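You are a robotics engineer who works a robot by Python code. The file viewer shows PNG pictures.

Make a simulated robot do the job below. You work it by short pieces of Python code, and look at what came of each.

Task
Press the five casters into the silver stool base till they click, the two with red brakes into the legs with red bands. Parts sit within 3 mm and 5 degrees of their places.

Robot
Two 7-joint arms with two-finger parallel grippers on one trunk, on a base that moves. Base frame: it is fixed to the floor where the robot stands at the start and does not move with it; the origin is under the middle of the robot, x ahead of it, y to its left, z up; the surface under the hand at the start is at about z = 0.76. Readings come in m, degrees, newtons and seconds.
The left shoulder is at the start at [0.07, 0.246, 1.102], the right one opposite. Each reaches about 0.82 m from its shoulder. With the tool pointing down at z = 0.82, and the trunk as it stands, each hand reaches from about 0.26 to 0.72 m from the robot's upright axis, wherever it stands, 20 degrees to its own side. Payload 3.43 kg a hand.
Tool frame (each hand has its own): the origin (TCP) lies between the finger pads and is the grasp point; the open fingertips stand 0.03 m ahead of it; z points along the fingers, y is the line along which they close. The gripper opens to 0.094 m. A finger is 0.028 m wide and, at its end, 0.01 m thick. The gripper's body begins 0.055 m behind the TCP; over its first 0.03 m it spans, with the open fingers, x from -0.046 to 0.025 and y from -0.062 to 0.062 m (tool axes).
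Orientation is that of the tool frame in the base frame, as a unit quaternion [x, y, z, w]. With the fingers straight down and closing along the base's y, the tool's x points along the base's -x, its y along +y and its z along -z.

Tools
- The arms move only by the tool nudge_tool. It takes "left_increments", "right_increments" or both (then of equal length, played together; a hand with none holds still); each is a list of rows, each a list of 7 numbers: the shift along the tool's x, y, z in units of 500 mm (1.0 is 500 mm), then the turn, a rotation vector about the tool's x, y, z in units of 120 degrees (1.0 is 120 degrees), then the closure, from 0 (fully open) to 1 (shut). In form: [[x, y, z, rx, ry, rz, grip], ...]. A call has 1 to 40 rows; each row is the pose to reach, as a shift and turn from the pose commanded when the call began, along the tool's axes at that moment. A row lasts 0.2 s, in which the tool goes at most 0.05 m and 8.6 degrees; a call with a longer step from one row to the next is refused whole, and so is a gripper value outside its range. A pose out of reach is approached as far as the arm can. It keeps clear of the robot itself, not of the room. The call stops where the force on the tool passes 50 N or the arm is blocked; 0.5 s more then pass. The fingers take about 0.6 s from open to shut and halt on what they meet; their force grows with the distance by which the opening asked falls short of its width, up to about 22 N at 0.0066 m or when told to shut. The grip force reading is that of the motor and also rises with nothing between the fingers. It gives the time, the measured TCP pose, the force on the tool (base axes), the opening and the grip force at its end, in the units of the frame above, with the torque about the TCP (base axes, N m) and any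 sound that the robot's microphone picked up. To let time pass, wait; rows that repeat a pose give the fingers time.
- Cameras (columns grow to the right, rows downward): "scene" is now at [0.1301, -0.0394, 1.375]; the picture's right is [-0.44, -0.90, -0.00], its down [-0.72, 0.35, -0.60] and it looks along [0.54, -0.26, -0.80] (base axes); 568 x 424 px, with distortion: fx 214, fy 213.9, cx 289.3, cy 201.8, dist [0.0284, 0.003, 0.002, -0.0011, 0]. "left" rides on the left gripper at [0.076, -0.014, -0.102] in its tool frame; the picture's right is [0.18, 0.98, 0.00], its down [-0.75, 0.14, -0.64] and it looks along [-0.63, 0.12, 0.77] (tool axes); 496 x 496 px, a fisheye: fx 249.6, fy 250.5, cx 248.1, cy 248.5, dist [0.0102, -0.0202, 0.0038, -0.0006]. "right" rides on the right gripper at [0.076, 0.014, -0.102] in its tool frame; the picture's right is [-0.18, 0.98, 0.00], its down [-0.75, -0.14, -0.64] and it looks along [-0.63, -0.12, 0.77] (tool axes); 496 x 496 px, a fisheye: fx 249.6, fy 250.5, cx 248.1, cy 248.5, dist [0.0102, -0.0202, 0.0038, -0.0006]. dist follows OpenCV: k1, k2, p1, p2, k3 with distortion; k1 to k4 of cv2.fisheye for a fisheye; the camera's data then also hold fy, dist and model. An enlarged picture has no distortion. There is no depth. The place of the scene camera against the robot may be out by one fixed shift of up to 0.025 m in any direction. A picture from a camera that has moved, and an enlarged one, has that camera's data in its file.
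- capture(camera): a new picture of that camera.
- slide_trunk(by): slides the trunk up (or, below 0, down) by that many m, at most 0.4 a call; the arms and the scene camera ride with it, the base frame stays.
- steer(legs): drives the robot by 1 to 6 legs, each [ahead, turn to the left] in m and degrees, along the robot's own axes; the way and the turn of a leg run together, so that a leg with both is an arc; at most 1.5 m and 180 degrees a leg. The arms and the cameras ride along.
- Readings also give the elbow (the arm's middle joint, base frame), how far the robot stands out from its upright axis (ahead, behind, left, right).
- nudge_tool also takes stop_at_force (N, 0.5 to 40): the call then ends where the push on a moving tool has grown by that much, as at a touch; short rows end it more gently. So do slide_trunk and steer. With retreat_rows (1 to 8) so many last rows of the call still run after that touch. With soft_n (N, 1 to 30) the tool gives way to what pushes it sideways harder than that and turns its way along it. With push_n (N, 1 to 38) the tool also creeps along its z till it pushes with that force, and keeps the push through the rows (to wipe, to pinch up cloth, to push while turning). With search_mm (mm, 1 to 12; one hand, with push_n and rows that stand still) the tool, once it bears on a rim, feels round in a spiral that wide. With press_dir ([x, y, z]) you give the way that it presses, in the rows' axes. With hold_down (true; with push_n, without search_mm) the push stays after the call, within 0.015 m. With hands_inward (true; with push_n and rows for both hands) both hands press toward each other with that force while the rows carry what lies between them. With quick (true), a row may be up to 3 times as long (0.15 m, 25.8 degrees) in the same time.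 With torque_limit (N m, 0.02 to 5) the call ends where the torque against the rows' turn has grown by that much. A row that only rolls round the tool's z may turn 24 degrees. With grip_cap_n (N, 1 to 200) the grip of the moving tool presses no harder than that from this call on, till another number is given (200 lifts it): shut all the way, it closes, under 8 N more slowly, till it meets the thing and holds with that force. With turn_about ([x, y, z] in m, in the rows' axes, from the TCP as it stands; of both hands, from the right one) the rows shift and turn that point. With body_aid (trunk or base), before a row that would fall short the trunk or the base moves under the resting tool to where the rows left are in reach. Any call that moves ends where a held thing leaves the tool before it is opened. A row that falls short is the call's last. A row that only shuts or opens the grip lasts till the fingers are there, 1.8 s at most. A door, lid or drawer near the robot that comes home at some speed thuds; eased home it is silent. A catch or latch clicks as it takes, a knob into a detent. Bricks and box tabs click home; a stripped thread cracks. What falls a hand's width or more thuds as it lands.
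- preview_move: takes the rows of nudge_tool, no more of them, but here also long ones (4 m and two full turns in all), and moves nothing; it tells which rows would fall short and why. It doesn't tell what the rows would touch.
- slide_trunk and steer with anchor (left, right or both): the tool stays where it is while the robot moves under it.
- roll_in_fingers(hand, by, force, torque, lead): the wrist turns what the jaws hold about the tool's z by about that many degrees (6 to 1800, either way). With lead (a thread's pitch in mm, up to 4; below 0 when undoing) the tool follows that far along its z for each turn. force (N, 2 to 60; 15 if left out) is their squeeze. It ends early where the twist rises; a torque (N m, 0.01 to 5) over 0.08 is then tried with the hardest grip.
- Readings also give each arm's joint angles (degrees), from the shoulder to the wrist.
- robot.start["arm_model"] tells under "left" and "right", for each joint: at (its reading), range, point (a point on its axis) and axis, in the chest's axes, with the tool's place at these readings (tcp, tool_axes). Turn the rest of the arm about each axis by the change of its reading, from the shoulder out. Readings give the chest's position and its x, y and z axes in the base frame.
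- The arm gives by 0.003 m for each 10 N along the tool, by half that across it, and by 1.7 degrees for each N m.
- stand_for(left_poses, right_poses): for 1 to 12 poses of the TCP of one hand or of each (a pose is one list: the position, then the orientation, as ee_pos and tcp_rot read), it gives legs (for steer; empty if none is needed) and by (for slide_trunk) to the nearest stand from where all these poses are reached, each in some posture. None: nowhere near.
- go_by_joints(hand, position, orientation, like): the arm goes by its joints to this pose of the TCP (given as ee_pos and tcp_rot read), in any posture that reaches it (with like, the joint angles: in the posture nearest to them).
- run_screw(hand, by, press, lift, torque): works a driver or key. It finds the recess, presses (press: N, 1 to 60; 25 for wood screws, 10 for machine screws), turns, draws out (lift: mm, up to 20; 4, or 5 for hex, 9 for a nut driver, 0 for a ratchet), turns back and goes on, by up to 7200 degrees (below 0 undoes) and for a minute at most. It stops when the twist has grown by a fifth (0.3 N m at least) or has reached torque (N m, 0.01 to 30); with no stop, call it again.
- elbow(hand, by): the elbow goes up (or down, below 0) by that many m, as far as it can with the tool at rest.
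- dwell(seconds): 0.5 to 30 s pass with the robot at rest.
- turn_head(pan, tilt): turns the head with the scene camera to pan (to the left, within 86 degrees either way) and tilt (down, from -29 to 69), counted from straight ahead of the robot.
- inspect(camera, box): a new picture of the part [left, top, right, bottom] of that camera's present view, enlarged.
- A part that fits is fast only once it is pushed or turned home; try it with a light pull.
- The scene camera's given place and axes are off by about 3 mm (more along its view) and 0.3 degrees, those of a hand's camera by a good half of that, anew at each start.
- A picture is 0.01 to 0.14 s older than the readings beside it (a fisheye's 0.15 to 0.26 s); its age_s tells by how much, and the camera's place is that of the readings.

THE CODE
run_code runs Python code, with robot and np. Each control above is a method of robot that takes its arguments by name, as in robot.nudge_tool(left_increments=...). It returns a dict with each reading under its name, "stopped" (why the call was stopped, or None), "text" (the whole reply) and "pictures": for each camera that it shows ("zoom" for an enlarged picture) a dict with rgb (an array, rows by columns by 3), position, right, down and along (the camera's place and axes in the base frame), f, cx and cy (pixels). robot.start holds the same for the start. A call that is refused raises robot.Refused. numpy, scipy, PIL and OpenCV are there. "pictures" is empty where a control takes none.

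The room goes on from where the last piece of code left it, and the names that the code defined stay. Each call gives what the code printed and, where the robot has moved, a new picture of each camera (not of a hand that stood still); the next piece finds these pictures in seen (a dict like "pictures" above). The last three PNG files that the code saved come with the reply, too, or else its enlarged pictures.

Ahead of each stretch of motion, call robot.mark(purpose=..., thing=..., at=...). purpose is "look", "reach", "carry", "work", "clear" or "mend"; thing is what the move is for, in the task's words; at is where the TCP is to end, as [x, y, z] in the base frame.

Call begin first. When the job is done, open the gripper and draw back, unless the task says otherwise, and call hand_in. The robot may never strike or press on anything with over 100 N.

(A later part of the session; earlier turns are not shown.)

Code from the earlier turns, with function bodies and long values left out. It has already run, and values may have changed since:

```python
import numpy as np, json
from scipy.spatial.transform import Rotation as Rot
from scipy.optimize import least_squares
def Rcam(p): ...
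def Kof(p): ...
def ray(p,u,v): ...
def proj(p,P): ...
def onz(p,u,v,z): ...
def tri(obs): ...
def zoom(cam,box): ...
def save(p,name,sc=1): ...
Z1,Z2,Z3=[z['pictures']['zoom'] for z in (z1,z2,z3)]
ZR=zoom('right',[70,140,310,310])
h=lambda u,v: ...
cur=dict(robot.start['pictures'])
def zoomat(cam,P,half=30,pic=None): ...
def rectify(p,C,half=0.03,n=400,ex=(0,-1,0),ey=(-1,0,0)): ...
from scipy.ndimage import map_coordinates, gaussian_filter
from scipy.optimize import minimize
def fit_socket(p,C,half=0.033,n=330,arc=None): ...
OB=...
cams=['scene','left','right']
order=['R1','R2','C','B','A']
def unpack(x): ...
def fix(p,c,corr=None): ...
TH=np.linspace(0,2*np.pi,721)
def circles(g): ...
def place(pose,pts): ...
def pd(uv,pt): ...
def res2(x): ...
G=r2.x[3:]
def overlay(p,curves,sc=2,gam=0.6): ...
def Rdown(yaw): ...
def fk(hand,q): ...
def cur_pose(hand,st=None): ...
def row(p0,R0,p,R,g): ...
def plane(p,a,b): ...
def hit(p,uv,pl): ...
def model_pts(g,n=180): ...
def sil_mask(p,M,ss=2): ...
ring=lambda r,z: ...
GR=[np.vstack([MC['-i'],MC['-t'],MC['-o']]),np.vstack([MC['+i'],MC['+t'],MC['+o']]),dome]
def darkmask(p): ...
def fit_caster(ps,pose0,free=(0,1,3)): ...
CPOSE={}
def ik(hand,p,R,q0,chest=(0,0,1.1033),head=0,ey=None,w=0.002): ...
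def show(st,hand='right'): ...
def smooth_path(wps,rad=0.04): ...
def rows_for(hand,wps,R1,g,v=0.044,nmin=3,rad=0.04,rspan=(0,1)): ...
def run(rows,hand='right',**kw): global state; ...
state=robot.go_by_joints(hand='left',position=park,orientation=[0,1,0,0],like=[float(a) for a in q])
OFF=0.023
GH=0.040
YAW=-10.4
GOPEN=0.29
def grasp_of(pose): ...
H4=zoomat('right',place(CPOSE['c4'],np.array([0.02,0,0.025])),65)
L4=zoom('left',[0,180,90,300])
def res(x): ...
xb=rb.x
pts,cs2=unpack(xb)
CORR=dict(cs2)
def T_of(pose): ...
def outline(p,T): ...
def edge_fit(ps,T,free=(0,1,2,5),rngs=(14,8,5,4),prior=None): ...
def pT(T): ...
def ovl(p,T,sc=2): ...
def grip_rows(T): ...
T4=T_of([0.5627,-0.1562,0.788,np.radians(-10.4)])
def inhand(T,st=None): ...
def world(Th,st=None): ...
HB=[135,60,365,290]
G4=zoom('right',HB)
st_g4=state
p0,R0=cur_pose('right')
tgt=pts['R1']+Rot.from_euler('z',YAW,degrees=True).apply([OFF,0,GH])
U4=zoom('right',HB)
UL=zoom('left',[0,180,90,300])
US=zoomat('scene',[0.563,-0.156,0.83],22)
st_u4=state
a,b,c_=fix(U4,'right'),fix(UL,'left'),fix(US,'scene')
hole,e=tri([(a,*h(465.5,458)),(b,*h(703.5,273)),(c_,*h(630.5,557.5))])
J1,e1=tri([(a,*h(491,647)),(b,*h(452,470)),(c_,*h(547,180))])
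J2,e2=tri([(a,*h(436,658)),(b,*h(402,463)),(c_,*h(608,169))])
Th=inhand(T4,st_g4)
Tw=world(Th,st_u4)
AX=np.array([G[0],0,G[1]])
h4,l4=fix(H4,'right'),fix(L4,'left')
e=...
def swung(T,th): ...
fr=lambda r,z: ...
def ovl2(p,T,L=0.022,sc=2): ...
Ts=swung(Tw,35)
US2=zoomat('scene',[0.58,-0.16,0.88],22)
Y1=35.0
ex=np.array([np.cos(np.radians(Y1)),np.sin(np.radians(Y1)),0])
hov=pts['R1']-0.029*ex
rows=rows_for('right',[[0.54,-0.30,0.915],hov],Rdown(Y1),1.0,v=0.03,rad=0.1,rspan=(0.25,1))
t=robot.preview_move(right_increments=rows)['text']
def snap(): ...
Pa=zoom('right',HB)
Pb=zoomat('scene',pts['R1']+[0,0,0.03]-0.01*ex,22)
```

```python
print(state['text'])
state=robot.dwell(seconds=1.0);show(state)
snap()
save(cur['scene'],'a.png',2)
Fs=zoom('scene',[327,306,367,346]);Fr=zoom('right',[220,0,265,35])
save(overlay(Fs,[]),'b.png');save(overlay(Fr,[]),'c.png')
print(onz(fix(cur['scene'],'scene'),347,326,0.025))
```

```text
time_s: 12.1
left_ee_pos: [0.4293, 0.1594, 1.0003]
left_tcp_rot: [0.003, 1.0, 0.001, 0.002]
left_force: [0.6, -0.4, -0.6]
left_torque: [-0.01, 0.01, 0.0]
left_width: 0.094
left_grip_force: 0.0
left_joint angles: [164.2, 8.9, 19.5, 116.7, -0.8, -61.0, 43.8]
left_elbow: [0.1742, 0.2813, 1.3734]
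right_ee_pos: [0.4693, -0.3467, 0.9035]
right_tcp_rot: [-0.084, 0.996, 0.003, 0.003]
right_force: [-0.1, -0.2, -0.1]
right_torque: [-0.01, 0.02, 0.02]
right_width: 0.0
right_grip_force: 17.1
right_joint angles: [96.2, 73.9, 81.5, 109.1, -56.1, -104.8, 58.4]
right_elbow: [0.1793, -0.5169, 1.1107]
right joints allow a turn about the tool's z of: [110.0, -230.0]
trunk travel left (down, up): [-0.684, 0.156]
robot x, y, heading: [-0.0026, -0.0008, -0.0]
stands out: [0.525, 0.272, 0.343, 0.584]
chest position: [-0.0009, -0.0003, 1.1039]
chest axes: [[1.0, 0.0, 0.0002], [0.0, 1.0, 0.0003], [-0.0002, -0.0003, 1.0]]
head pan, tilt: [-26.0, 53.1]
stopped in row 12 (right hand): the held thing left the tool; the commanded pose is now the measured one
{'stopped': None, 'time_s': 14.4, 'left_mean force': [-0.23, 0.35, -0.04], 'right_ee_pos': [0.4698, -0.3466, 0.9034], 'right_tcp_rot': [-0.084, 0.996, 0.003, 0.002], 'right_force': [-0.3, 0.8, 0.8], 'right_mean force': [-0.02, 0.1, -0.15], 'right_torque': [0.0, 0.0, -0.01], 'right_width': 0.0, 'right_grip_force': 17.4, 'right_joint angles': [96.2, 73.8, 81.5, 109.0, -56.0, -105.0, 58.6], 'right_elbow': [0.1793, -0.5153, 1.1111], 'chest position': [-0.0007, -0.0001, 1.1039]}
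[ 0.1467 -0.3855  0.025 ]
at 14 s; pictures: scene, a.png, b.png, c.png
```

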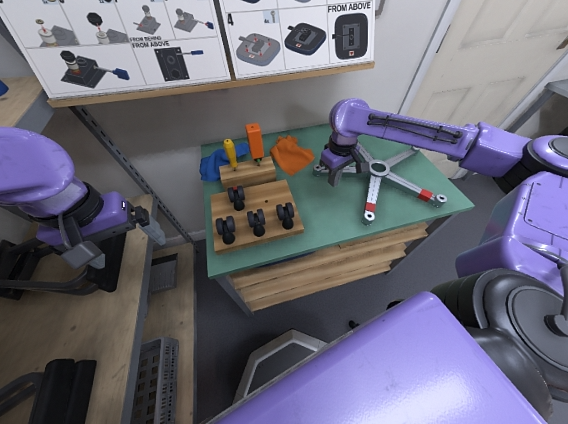

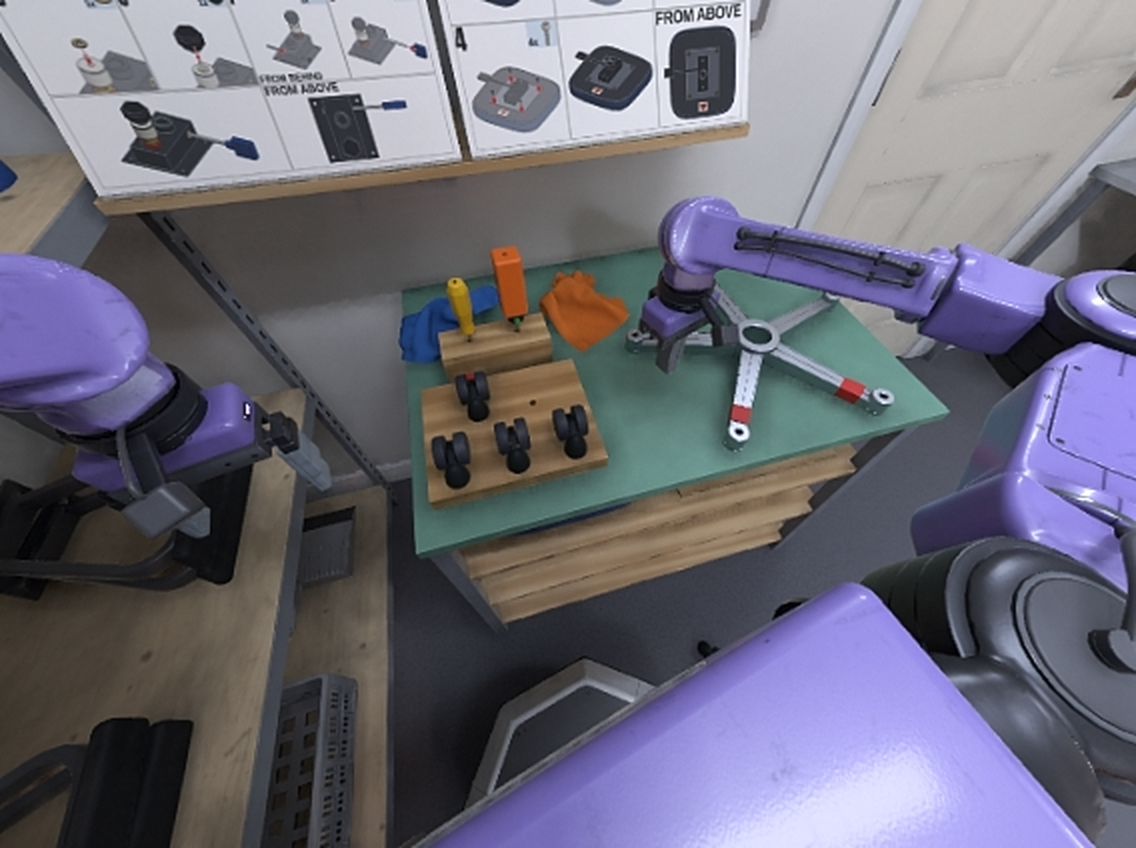

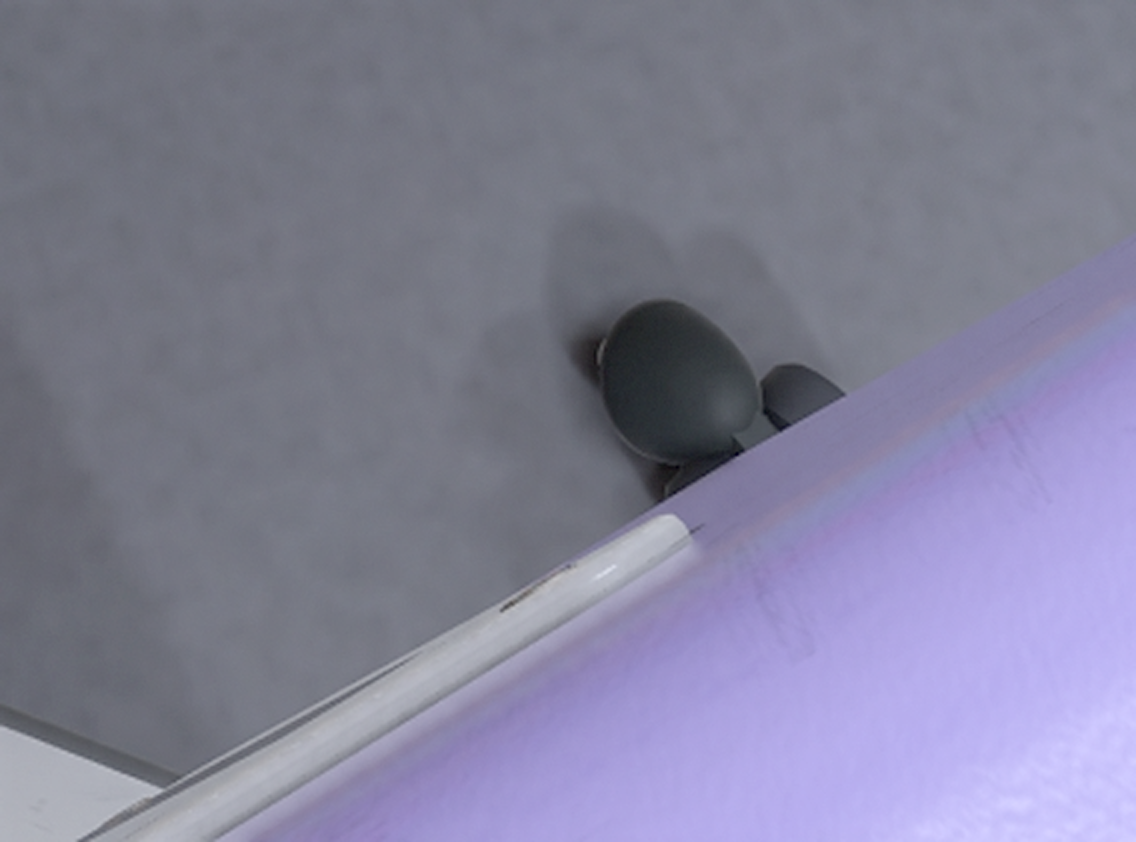

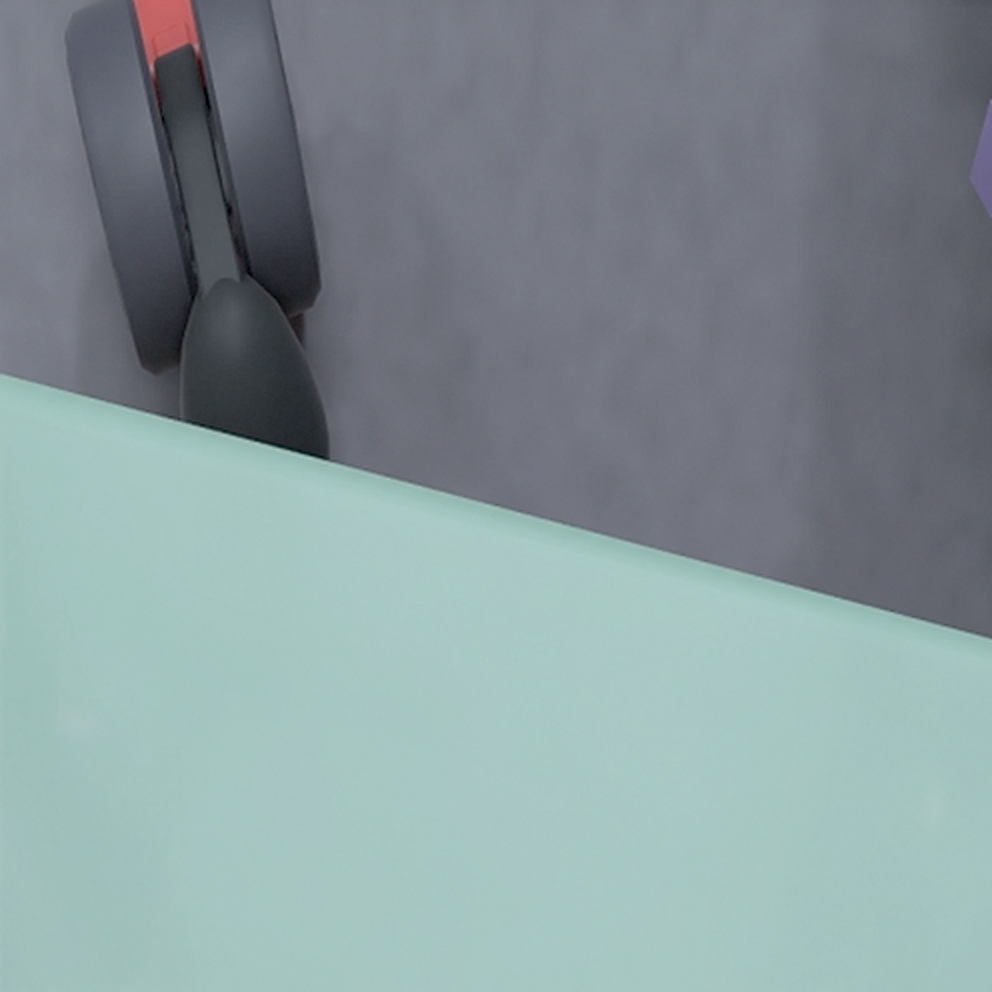

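```python
ph,Rh=np.array([0.585,-0.1617,0.9038]),Rot.from_quat([0.091,0.996,-0.001,0.001])
def tool_hit(p,uv,y,ph=ph,Rh=Rh):
    n=Rh.apply([0,1,0]);return Rh.inv().apply(hit(p,uv,(n,n@ph+y))-ph)
for uv in ((277,423),(327,505),(178,497),(228,566),(0,600),(75,682)): print(uv,tool_hit(l4,h(*uv),-0.0335))
print(Rh.inv().apply(tri([(l4,*h(277,423)),(h4,*h(102,805))])[0]-ph),Rh.inv().apply(tri([(l4,*h(611,505)),(h4,*h(853,674))])[0]-ph))
F1=zoom('left',[95,170,185,285]);save(overlay(F1,[]),'a.png')
cur['left']=robot.capture(camera='left')['pictures']['left']
D3=zoomat('left',[0.49,-0.005,0.812],36);d3=fix(D3,'left')
D1=zoomat('right',[0.46,-0.185,0.812],50);d1=fix(D1,'right')
T3,e=edge_fit([d3],T_of([*CPOSE['c3'][:2],0.788,np.radians(-10.4)]),(0,1,5));print(pT(T3),e)
T1,e=edge_fit([d1],T_of([*CPOSE['c1'][:2],0.788,np.radians(-10.4)]),(0,1,5));print(pT(T1),e)
save(overlay(d3,[],gam=0.5),'b.png');save(overlay(d1,[],gam=0.5),'c.png')
```

```text
(277, 423) [ 0.0125 -0.0335  0.0288]
(327, 505) [-0.0145 -0.0335  0.0289]
(178, 497) [ 0.0076 -0.0335  0.0049]
(228, 566) [-0.0149 -0.0335  0.005 ]
(0, 600) [ 0.006  -0.0335 -0.0288]
(75, 682) [-0.0203 -0.0335 -0.0288]
[ 0.011  -0.0346  0.0298] [0.0108 0.0343 0.0294]
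[ 0.4777 -0.0029  0.788 ] rpy [  0.     0.   -10.37] 0.4692534753619067
[ 0.4452 -0.1788  0.788 ] rpy [  0.     0.   -13.14] 0.6411907212565771
at 14 s; pictures: a.png, b.png, c.png
```

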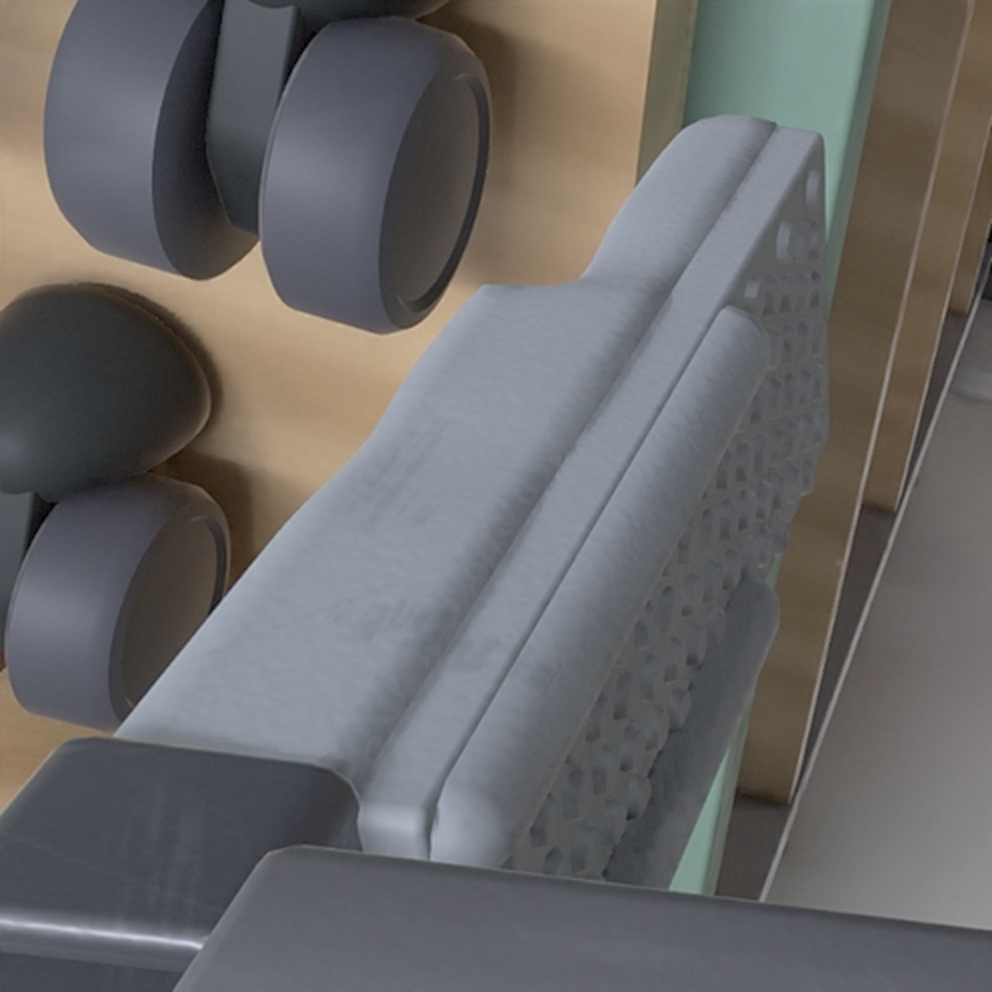

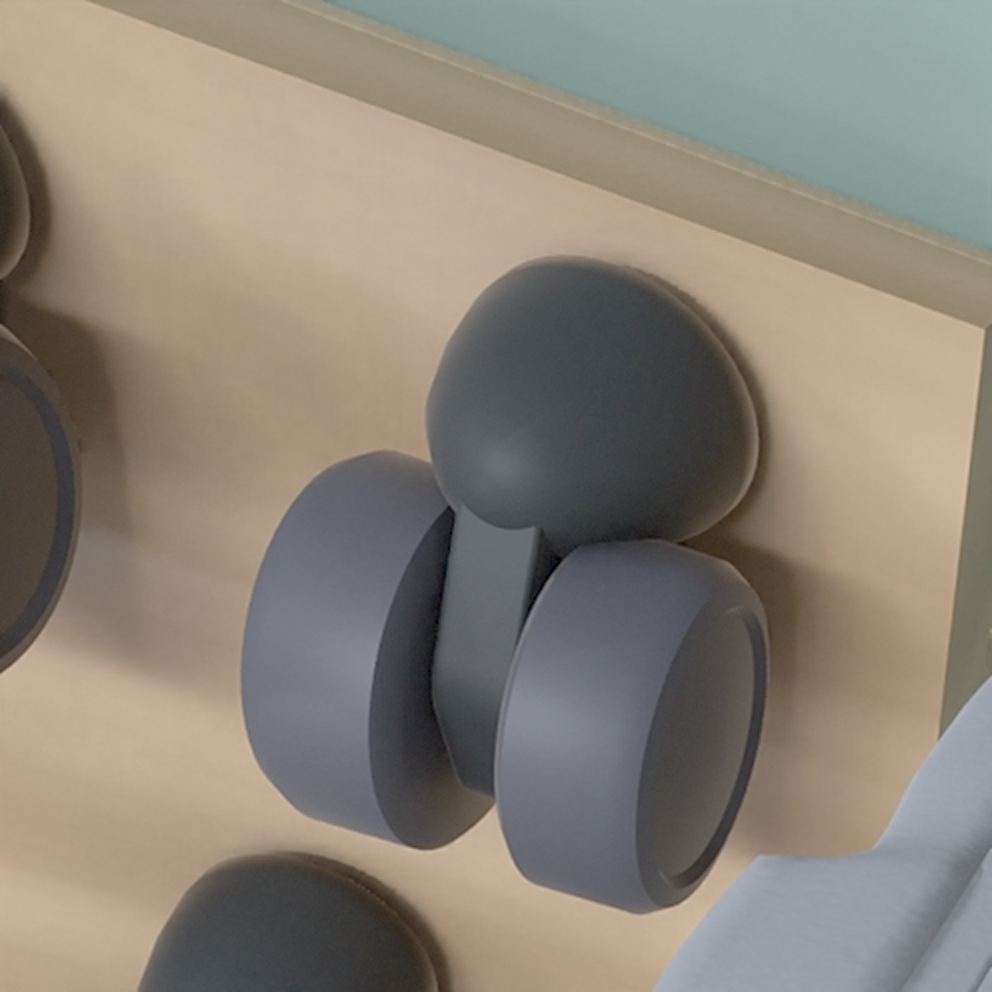

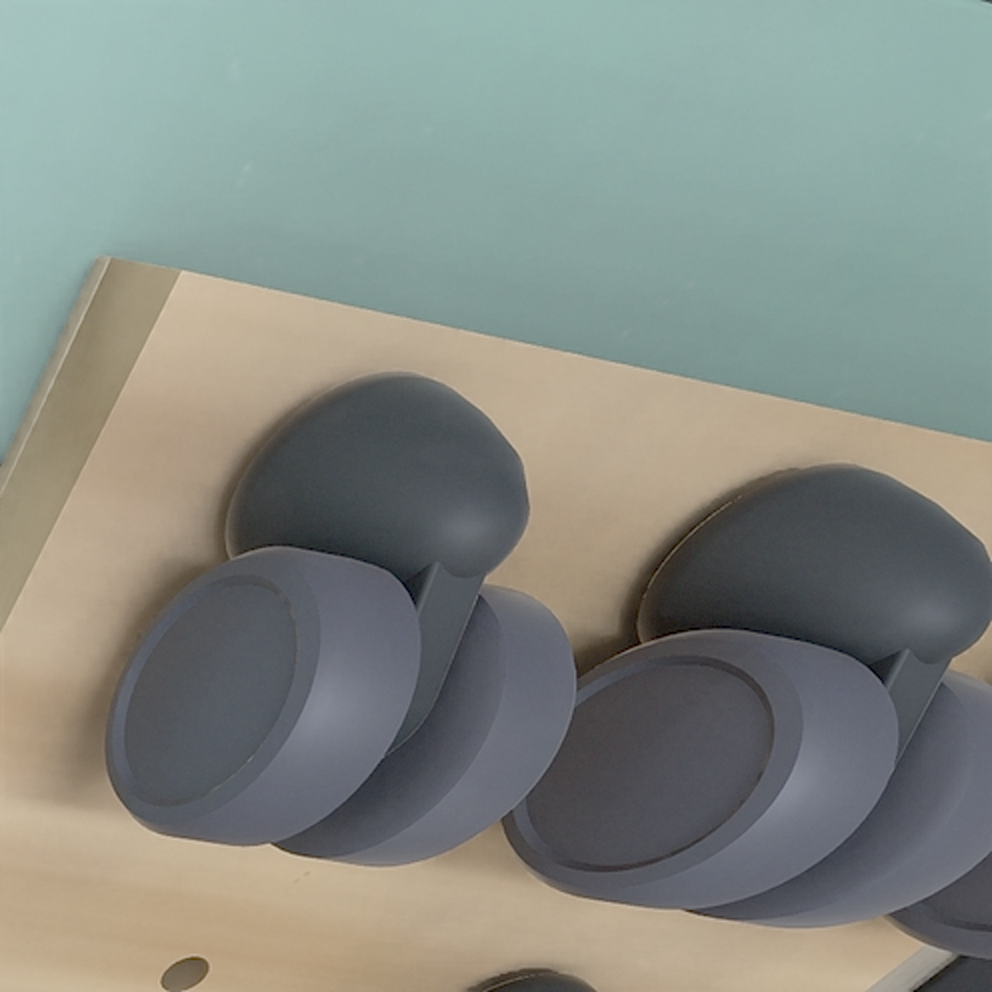

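```python
cur['left']=robot.capture(camera='left')['pictures']['left']
TC={}
for k in ('c1','c2','c3','c5'):
    P=[CPOSE[k][0]+0.02,CPOSE[k][1]-0.004,0.815]
    a=fix(zoomat('scene',P,20),'scene');b=fix(zoomat('left',P,34),'left')
    TC[k],e=edge_fit([a,b],T_of([*(CPOSE[k][:2]+[0.0005,0.001]),0.788,np.radians(-10.4)]),(0,1,5));print(k,pT(TC[k]),e)
OFF=-0.0088;GH=0.0315
g=TC['c5'][1].apply([OFF,0,GH])+TC['c5'][0]
rows=rows_for('right',[g+[0,0,0.095],g+[0,0,0.02]],Rdown(YAW),GOPEN,v=0.04,rad=0.025,rspan=(0,0.7))
t=robot.preview_move(right_increments=rows)['text'];print(t,len(rows))
assert t.startswith('every row')
robot.mark(purpose='reach',thing='second caster with red brake',at=[float(a) for a in g])
run(rows)
def fit_here(T,free=(0,1,2,5),name='a.png',box=None,rngs=(10,6,4,3)):
    z=fix(zoom('right',box or HB),'right');T,e=edge_fit([z],T,free,rngs);Th=inhand(T)
    print('fit',pT(T),round(e,2),'| in hand',Th[0],(Rot.from_quat([0,1,0,0])*Th[1]).as_euler('xyz',degrees=True).round(2));save(ovl(z,T),name);return T,z
T5,z=fit_here(TC['c5'],box=[165,130,335,300])
```

```text
c1 [ 0.4456 -0.1814  0.788 ] rpy [ 0.    0.   -9.48] 1.04901279494322
c2 [ 0.4617 -0.092   0.788 ] rpy [ 0.    0.   -9.73] 1.119486803220602
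c3 [ 0.4778 -0.0031  0.788 ] rpy [  0.     0.   -10.35] 0.8659995701027898
c5 [ 0.578 -0.067  0.788] rpy [  0.     0.   -10.53] 1.0557840650125465
every row is in reach 14
{'stopped': None, 'time_s': 17.7, 'right_ee_pos': [0.5687, -0.0669, 0.8414], 'right_tcp_rot': [0.09, 0.996, -0.002, 0.001], 'right_force': [0.4, 1.2, 0.9], 'right_torque': [0.0, -0.02, 0.02], 'right_width': 0.067, 'right_grip_force': 0.1, 'right_joint angles': [90.4, 19.2, 77.5, 73.8, -58.2, -93.7, 92.8], 'right_elbow': [0.3565, -0.3146, 1.0954], "right joints allow a turn about the tool's z of": [130.0, -270.0], 'chest position': [-0.0001, 0.0004, 1.1011]}
fit [ 0.5764 -0.0687  0.7879] rpy [ 0.    0.   -9.96] 0.76 | in hand [-0.0077 -0.0002  0.0535] [0.22 0.13 0.37]
at 18 s; pictures: scene, right, a.png
```

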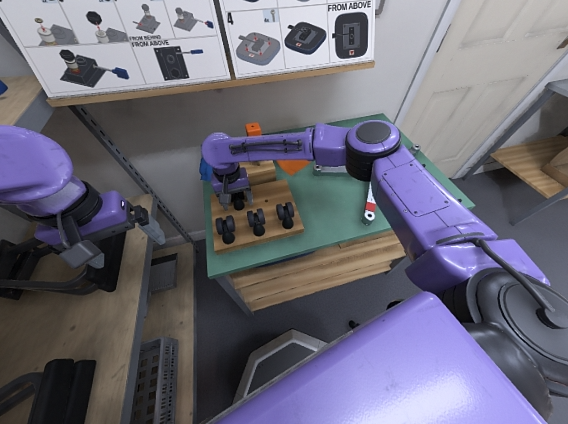

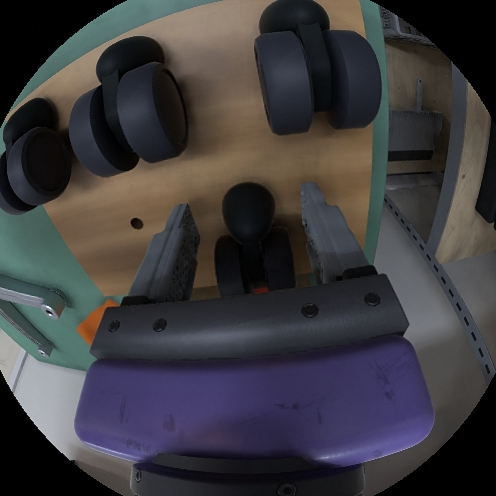

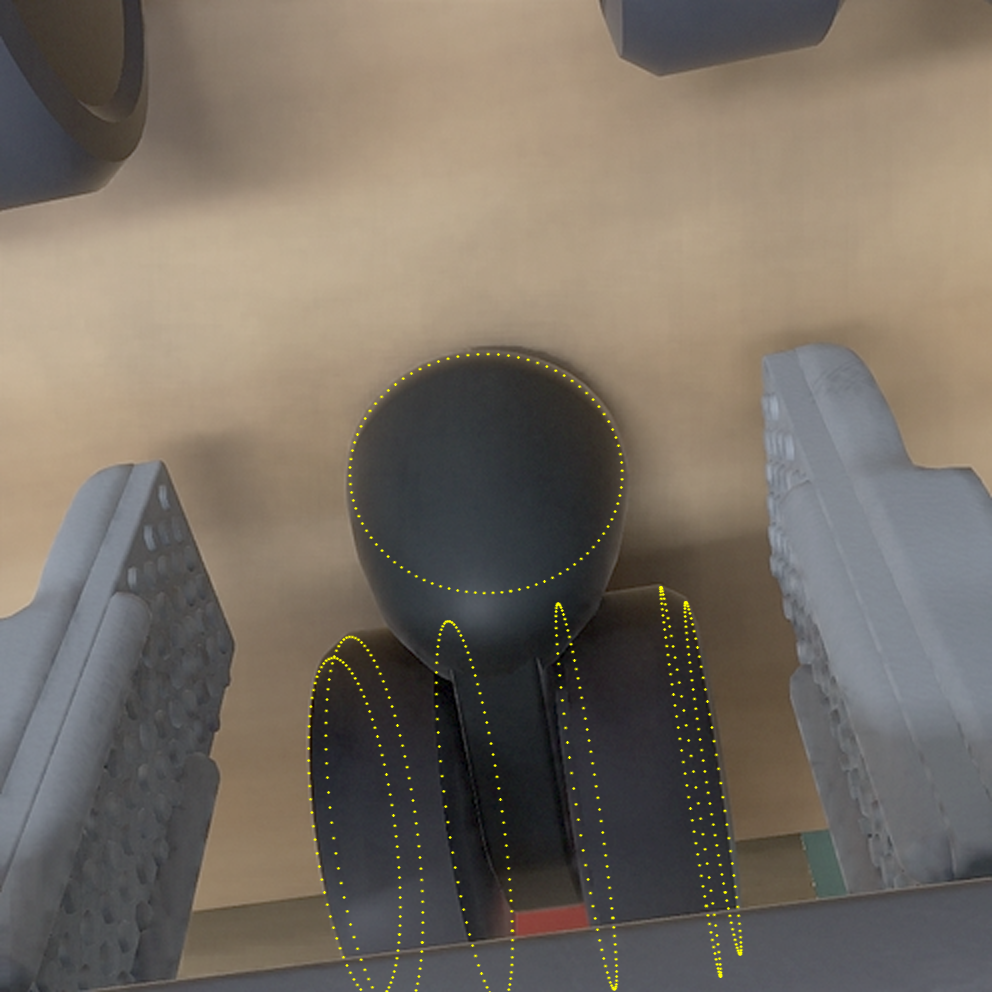

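```python
snap()
def fit_hole(p,C,rad=0.0057):
    im,P=rectify(p,C,0.012,240);g=gaussian_filter(im.astype(float).mean(2),1);px=1e-4;th=np.linspace(0,2*np.pi,90,endpoint=False)
    def f(q):
        a=map_coordinates(g,[q[1]+(q[2]+2)*np.sin(th),q[0]+(q[2]+2)*np.cos(th)],order=1);b=map_coordinates(g,[q[1]+(q[2]-2)*np.sin(th),q[0]+(q[2]-2)*np.cos(th)],order=1)
        return -np.mean(np.sign(a-b)*np.abs(a-b)**.5)
    best=min(([120+a,120+b,rad/px] for a in range(-40,41,3) for b in range(-40,41,3)),key=f)
    q=minimize(f,best,method='Nelder-Mead',options=dict(initial_simplex=np.array(best)+np.vstack([np.zeros(3),np.eye(3)]))).x
    return np.array([map_coordinates(P[...,i],[[q[1]],[q[0]]],order=1)[0] for i in range(3)]),q[2]*px
hc=np.array([0.5603,-0.156,0.788]);OH=[]
for p,c in ((U4,'right'),(zoomat('right',hc,22),'right'),(UL,'left'),(US,'scene')):
    W,rr=fit_hole(fix(p,c),hc);print(c,W,rr);OB.append(('h4',c,p,*proj(fix(p,c),W)[0]))
print(onz(d1,*h(184.5,973.5),0.788));OB.append(('h4','right',D1,*h(184.5,973.5)));OB.append(('k1','right',D1,*h(182,272)))
for k in ('A',):
    z=zoomat('right',pts[k],26);W,sc,im=fit_socket(fix(z,'right'),pts[k]);print(k,W,W-pts[k],sc);save(im,'a.png')
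    OB.append((k,'right',z,*proj(fix(z,'right'),W)[0]))
pn=['k1','k2','k3','ra','rb','h4']
def unpack(x):
    P={k:np.array([x[0]+x[3]*np.cos(x[4]+i*2*np.pi/5),x[1]+x[3]*np.sin(x[4]+i*2*np.pi/5),x[2]]) for i,k in enumerate(order)}
    for i,k in enumerate(pn): P[k]=x[5+3*i:8+3*i]
    n=5+3*len(pn);return P,{c:x[n+6*i:n+6+6*i] for i,c in enumerate(cams)}
keys=sorted({tuple(np.round(o[2]['position'],4)) for o in OB});print(len(keys))
def resv(x):
    P,cs=unpack(x);r=[];nz=x[41:].reshape(-1,6)
    for k,c,p,u,v in OB:
        o,d=ray(fix(p,c,cs[c]+nz[keys.index(tuple(np.round(p['position'],4)))]),u,v)
        r+=list(np.cross(P[k]-o,d)/(0.0005 if p is Z3 else 0.00015))
    for c in cams: r+=list(cs[c][:3]/(0.015 if c=='scene' else 0.0015))+list(cs[c][3:]/np.radians(0.3 if c=='scene' else 0.17))
    return np.r_[r,(nz/np.array([4e-4]*3+[np.radians(0.06)]*3)).ravel()]
x1=np.r_[xb[:20],hc,xb[20:],np.zeros(6*len(keys))]
rv=least_squares(resv,x1,x_scale=1e-3);P2,c2=unpack(rv.x);sd=np.sqrt(np.diag(np.linalg.inv(rv.jac.T@rv.jac)))
print(rv.cost,rv.x[:5],sd[:5],sd[35:41])
for k,v in P2.items(): print(k,v)
for c in cams: print(c,c2[c][:3],np.degrees(c2[c][3:]))
print(np.c_[np.array(keys),rv.x[41:].reshape(-1,6)*1000].round(2))
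```

```text
right [ 0.5601 -0.1563  0.788 ] 0.005689135693862404
right [ 0.5598 -0.1576  0.788 ] 0.005716951156401172
left [ 0.5621 -0.1562  0.788 ] 0.005622378212177111
scene [ 0.5624 -0.1564  0.788 ] 0.005679049308156853
[ 0.5619 -0.1547  0.788 ]
A [ 0.6202 -0.3947  0.7943] [-0.0027 -0.002  -0.    ] 1.00898109504599
11
27.221835734580086 [ 0.514  -0.5903  0.7955  0.2254  2.3344] [0.001  0.001  0.0012 0.0003 0.0011] [0.001  0.001  0.0011 0.001  0.0011 0.001 ]
R1 [ 0.3581 -0.4274  0.7955]
R2 [ 0.311  -0.6882  0.7955]
C [ 0.5444 -0.8136  0.7955]
B [ 0.7358 -0.6304  0.7955]
A [ 0.6207 -0.3917  0.7955]
k1 [ 0.411  -0.2205  0.789 ]
k2 [0.4596 0.0455 0.7881]
k3 [0.6709 0.007  0.7891]
ra [ 0.4479 -0.1771  0.8288]
rb [ 0.4461 -0.1859  0.8289]
h4 [ 0.5595 -0.156   0.7889]
scene [-0.0036  0.0018  0.0073] [-0.1652 -0.1416  0.119 ]
left [-0.0008  0.0003  0.0002] [-0.0619  0.1146  0.0376]
right [ 0.0008 -0.0017 -0.0016] [0.0837 0.1984 0.0661]
[[ 0.13 -0.04  1.38 -0.05 -0.07  0.    0.19 -0.29  0.15]
 [ 0.13 -0.04  1.38  0.04 -0.03 -0.    0.2   0.14 -0.01]
 [ 0.13 -0.04  1.38  0.01  0.1   0.   -0.5   0.05 -0.05]
 [ 0.22 -0.4   1.14  0.24 -0.    0.11  0.41  0.41  1.88]
 [ 0.35  0.15  1.1  -0.    0.   -0.01  0.   -0.08  0.1 ]
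 [ 0.35  0.14  1.1  -0.11 -0.08 -0.13  0.27 -0.54  0.13]
 [ 0.38 -0.11  1.21  0.06  0.1   0.16 -0.41  0.88 -0.14]
 [ 0.39 -0.35  1.01 -0.42 -0.2  -0.04  0.07 -0.44 -0.44]
 [ 0.5  -0.04  0.94  0.55  0.23  0.27 -0.52  1.57 -1.43]
 [ 0.51 -0.13  1.    0.01  0.32  0.16 -0.55  0.02 -0.  ]
 [ 0.51 -0.13  1.01 -0.32 -0.47 -0.6   0.77 -1.14  0.13]]
at 18 s; pictures: a.png
```

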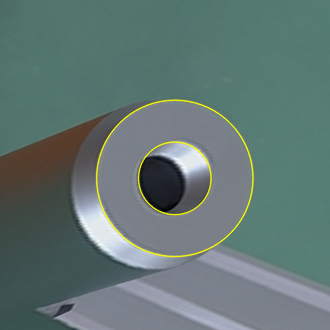

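```python
N5=zoom('right',[165,130,335,300])
st_h4={'right_ee_pos':ph,'right_tcp_rot':Rh.as_quat()}
def toolcam(p):
    q=dict(p);q['position']=CAMP;q['right'],q['down'],q['along']=CAMR;return q
L=[]
for p,st in ((ZR,robot.start),(H4,st_h4),(G4,st_g4),(U4,st_u4),(N5,state)):
    P,R=cur_pose('right',st);L.append(np.vstack([R.inv().apply(p['position']-P),R.inv().apply(Rcam(p))]));print(L[-1].ravel())
L=np.mean(L,0);CAMP=L[0];CAMR=Rot.from_matrix(L[1:]).as_matrix()
FO=[(ZR,0.094,1,-1,(498,467)),(ZR,0.094,-1,-1,(550,575)),(N5,0.067,1,-1,(160,461)),(N5,0.067,-1,-1,(235,645)),(N5,0.067,1,1,(763,358)),(N5,0.067,-1,1,(770,545)),
(H4,0.067,1,-1,(102,805)),(H4,0.067,1,1,(853,674)),(G4,0.0518,1,-1,(331,681)),(G4,0.0518,1,1,(613,632))]
def rf(x):
    k=np.r_[x[:3],c2['right'][3:]];r=[]
    for p,w,sx,sy,uv in FO:
        o,d=ray(fix(toolcam(p),'right',k),*h(*uv));r+=list(np.cross(np.array([sx*x[3],sy*(w/2+x[4]),0.03])-o,d)/(0.0001 if sx>0 else 0.0004))
    return r
q=least_squares(rf,[0,0,0,0.011,0.0],x_scale=1e-3);print(q.x,q.cost,np.sqrt(np.diag(np.linalg.inv(q.jac.T@q.jac))))
for k in (q.x[:3],CORR['right'][:3],c2['right'][:3]): print('tool offset',CAMR.T@k)
FT=zoom('right',[160,195,220,275]);save(overlay(FT,[]),'a.png')
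FT2=zoom('right',[280,175,340,255]);save(overlay(FT2,[]),'b.png')
```

```text
[ 0.0773  0.0125 -0.1027 -0.1848  0.9827  0.0011 -0.7533 -0.1409 -0.6424
 -0.6311 -0.1196  0.7664]
[ 0.0751  0.0141 -0.1022 -0.1841  0.9828 -0.0006 -0.7552 -0.1419 -0.6399
 -0.6291 -0.1175  0.7685]
[ 0.0765  0.0133 -0.1037 -0.1822  0.9832 -0.0023 -0.7536 -0.1412 -0.6419
 -0.6314 -0.1152  0.7668]
[ 0.0754  0.0147 -0.1023 -0.184   0.9829 -0.0018 -0.7541 -0.1423 -0.6411
 -0.6304 -0.1167  0.7674]
[ 0.0768  0.0145 -0.1012 -0.1876  0.9822  0.0017 -0.7533 -0.1427 -0.6419
 -0.6303 -0.1218  0.7669]
[ 0.0008 -0.0026 -0.0009  0.0129  0.0008] 16.20698587061663 [0.     0.0002 0.001  0.0002 0.0002]
tool offset [0.0024 0.0013 0.0009]
tool offset [ 0.001  0.001 -0.   ]
tool offset [ 0.0021  0.0012 -0.0001]
at 18 s; pictures: a.png, b.png
```

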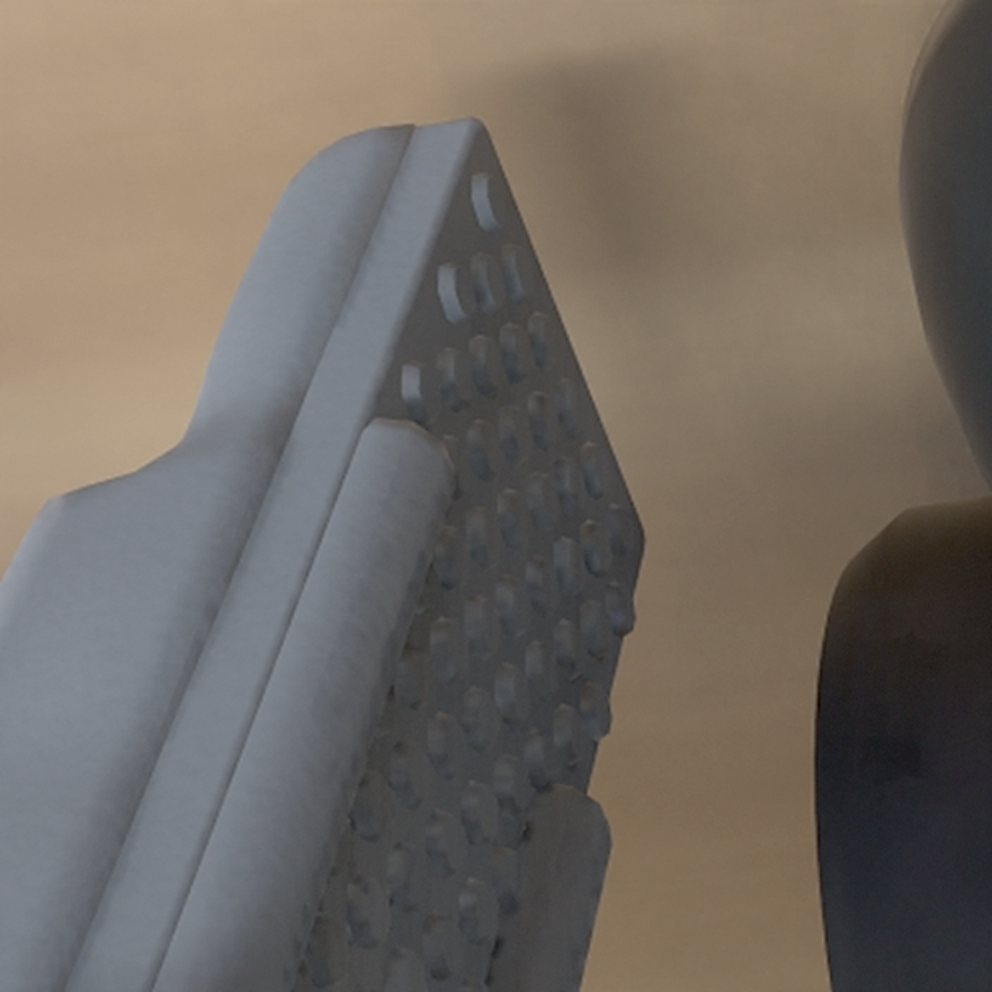

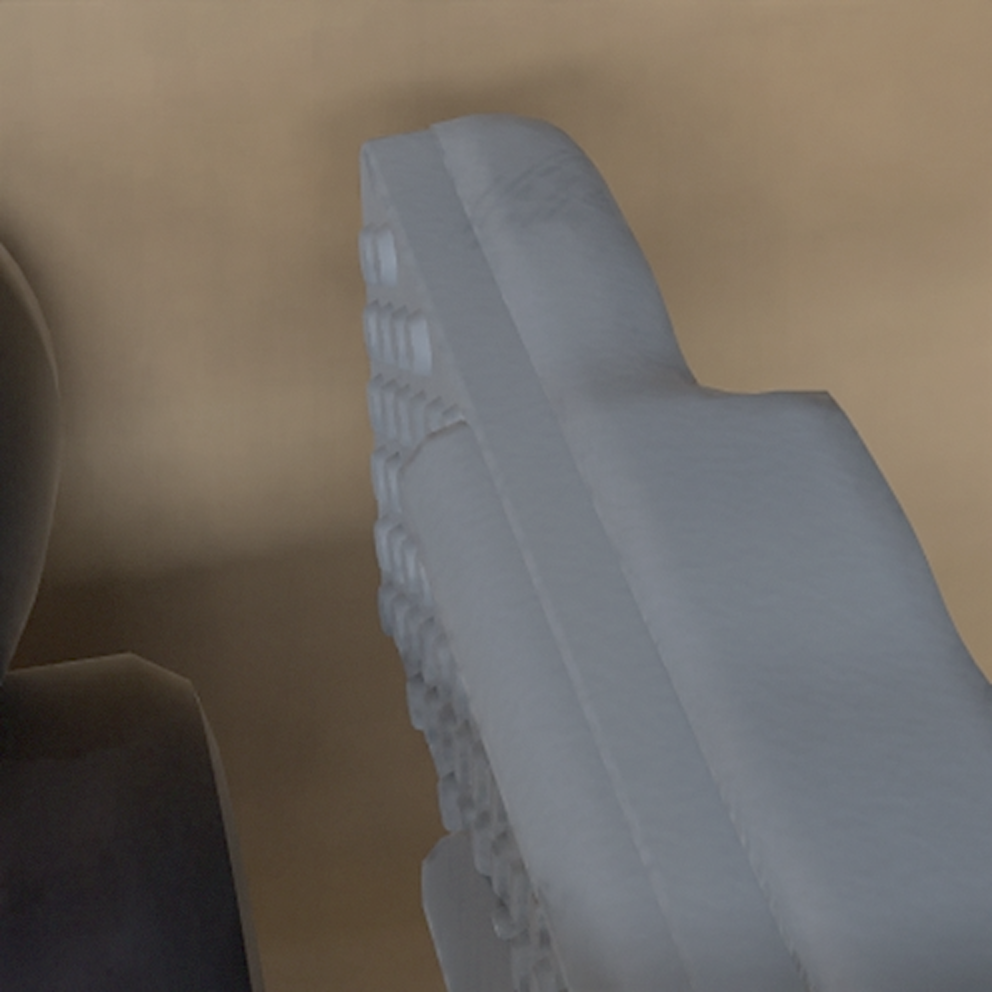

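```python
pts=dict(P2);CORR=dict(c2)
KT=np.r_[CAMR@np.array([0.0025,0.0013,0.0005]),c2['right'][3:]]
def hcam(p,st=None):
    q=fix(toolcam(p),'right',KT);P,R=cur_pose('right',st)
    q['position']=R.apply(q['position'])+P;q['right'],q['down'],q['along']=R.apply(Rcam(q));return q
NB=[165,130,335,300]
def fit_here(T,free=(0,1,2,5),name='a.png',box=None,rngs=(10,6,4,3)):
    z=hcam(zoom('right',box or NB));T,e=edge_fit([z],T,free,rngs);Th=inhand(T)
    print('fit',pT(T),round(e,2),'| in hand',Th[0],(Rot.from_quat([0,1,0,0])*Th[1]).as_euler('xyz',degrees=True).round(2));save(ovl(z,T),name);return T,z
GR[2]=np.vstack([ring(r,z) for r,z in ((0.0184,0.005),(0.0182,0.009),(0.0172,0.015),(0.0155,0.021),(0.0132,0.027),(0.0105,0.0335),(0.005,0.040))])
T5,z=fit_here(T5)
OFF=-0.0085;GH=0.0313
def grip_rows(T):
    g=T[1].apply([OFF,0,GH])+T[0];yaw=T[1].as_euler('xyz',degrees=True)[2]
    rows=rows_for('right',[g],Rdown(yaw),GOPEN,v=0.009)
    rows+=[rows[-1][:6]+[GOPEN],rows[-1][:6]+[1.0]]
    return g,rows
g,rows=grip_rows(T5);print(g,np.array(rows[-1][:3])*500)
robot.mark(purpose='reach',thing='second caster with red brake',at=[float(a) for a in g])
run(rows)
T5g,z5g=fit_here(T5,name='b.png');st_g5=state
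```

```text
fit [ 0.5759 -0.0685  0.7882] rpy [ 0.    0.   -9.97] 0.65 | in hand [-0.0073 -0.      0.0532] [0.22 0.13 0.36]
[ 0.5675 -0.067   0.8195] [ 1.1689 -0.2005 21.9258]
{'stopped': None, 'time_s': 19.9, 'left_mean force': [0.04, -0.14, 0.1], 'right_ee_pos': [0.5679, -0.0668, 0.8204], 'right_tcp_rot': [0.088, 0.996, 0.001, 0.001], 'right_force': [-1.7, -2.0, 5.2], 'right_mean force': [-0.62, -1.25, 3.8], 'right_torque': [-0.03, 0.11, 0.01], 'right_width': 0.0475, 'right_grip_force': 19.6, 'right_joint angles': [88.7, 18.5, 76.2, 72.7, -60.0, -90.8, 90.8], 'right_elbow': [0.3506, -0.3128, 1.0904], "right joints allow a turn about the tool's z of": [130.0, -270.0], 'chest position': [-0.0009, -0.0, 1.1016]}
fit [ 0.5775 -0.0694  0.785 ] rpy [  0.     0.   -10.41] 0.76 | in hand [-0.0099 -0.001   0.0354] [-0.12  0.1  -0.31]
at 20 s; pictures: scene, right, a.png, b.png
```

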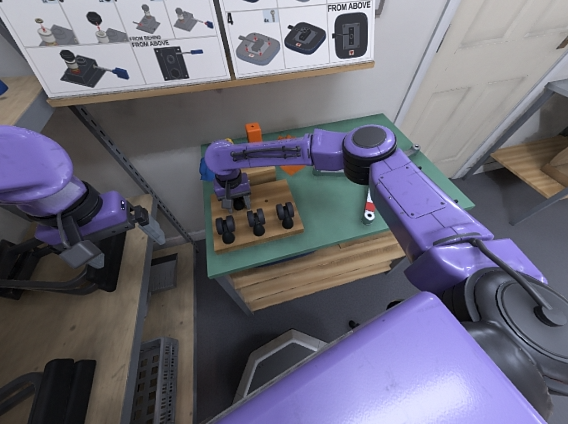

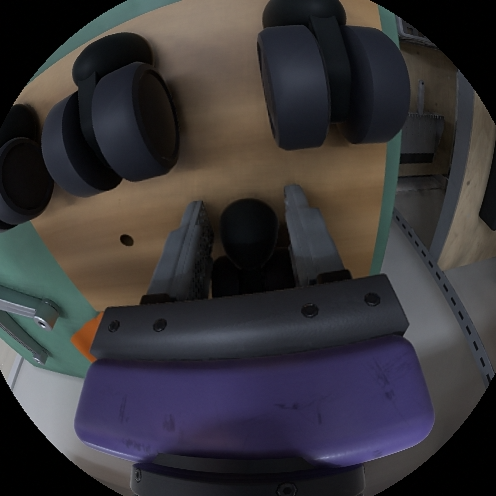

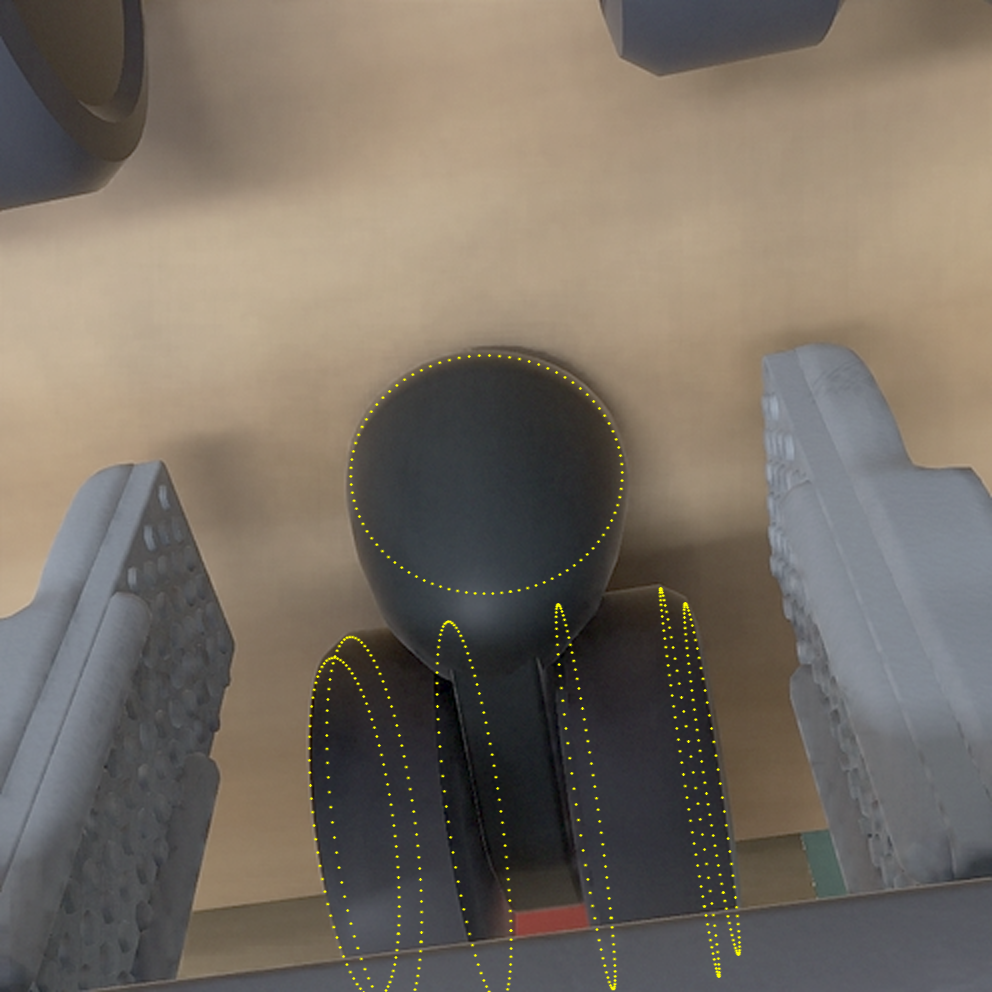

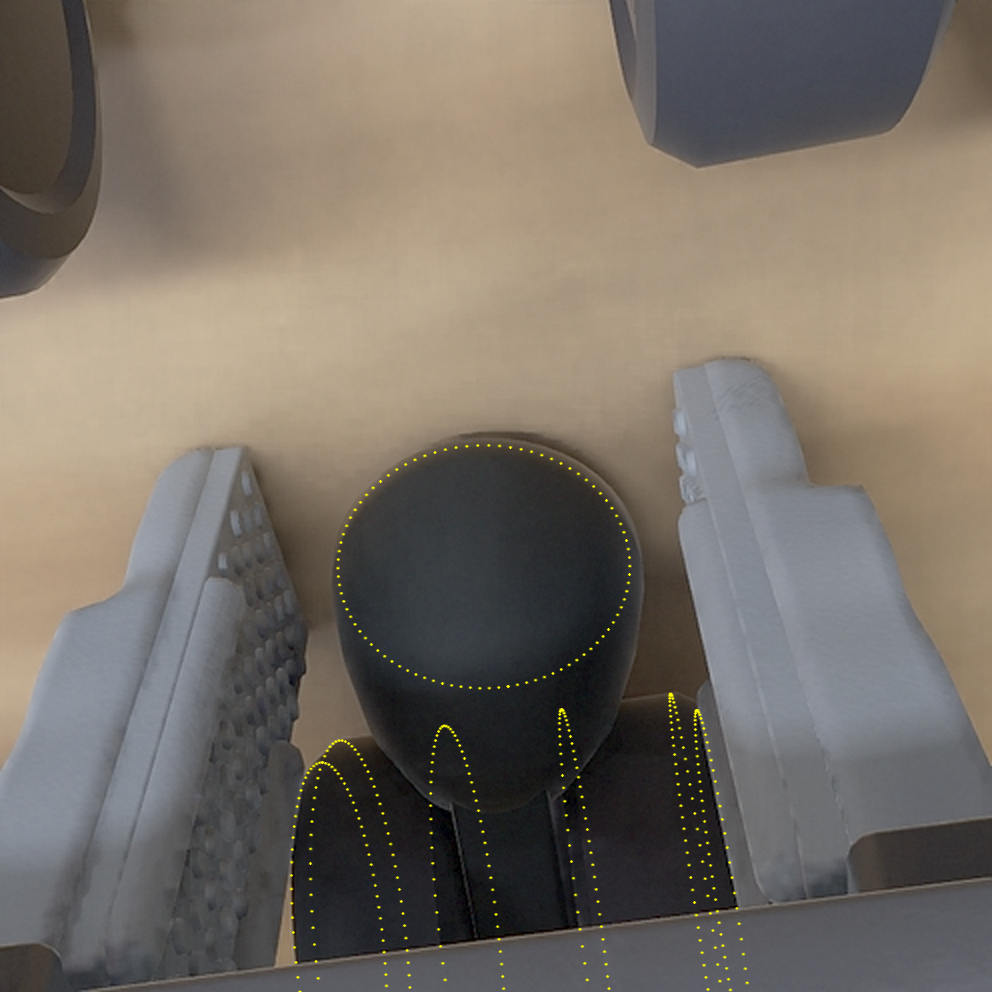

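```python
snap()
zh=hcam(zoomat('right',hc,22));print(fit_hole(zh,hc))
old=[o for o in OB if o[0]=='h4'][1][2]
st_n5={'right_ee_pos':[0.5687,-0.0669,0.8414],'right_tcp_rot':[0.09,0.996,-0.002,0.001]}
print(fit_hole(hcam(old,st_n5),hc))
for fr in (range(6),(0,1,4,5)):
    T,e=edge_fit([z5g],T5,fr,(10,6,4,3));print(pT(T),e,inhand(T)[0])
A1=zoomat('scene',[0.575,-0.068,0.81],18);save(ovl(fix(A1,'scene'),T5),'a.png')
A2=zoomat('left',[0.58,-0.068,0.812],32);save(ovl(fix(A2,'left'),T5),'b.png')
A3=zoom('right',[185,215,315,305]);save(overlay(A3,[],gam=0.5),'c.png')
```

```text
(array([ 0.559 , -0.1579,  0.788 ]), np.float64(0.005730415418526598))
(array([ 0.5596, -0.1577,  0.788 ]), np.float64(0.005730036743073791))
[ 0.5756 -0.0684  0.7869] rpy [ 1.53  3.99 -9.74] 0.7668728793158968 [-0.0078 -0.0003  0.0335]
[ 0.5742 -0.0677  0.7895] rpy [ -0.04   3.13 -11.47] 0.6613469691458483 [-0.0063  0.0002  0.0309]
at 20 s; pictures: a.png, b.png, c.png
```

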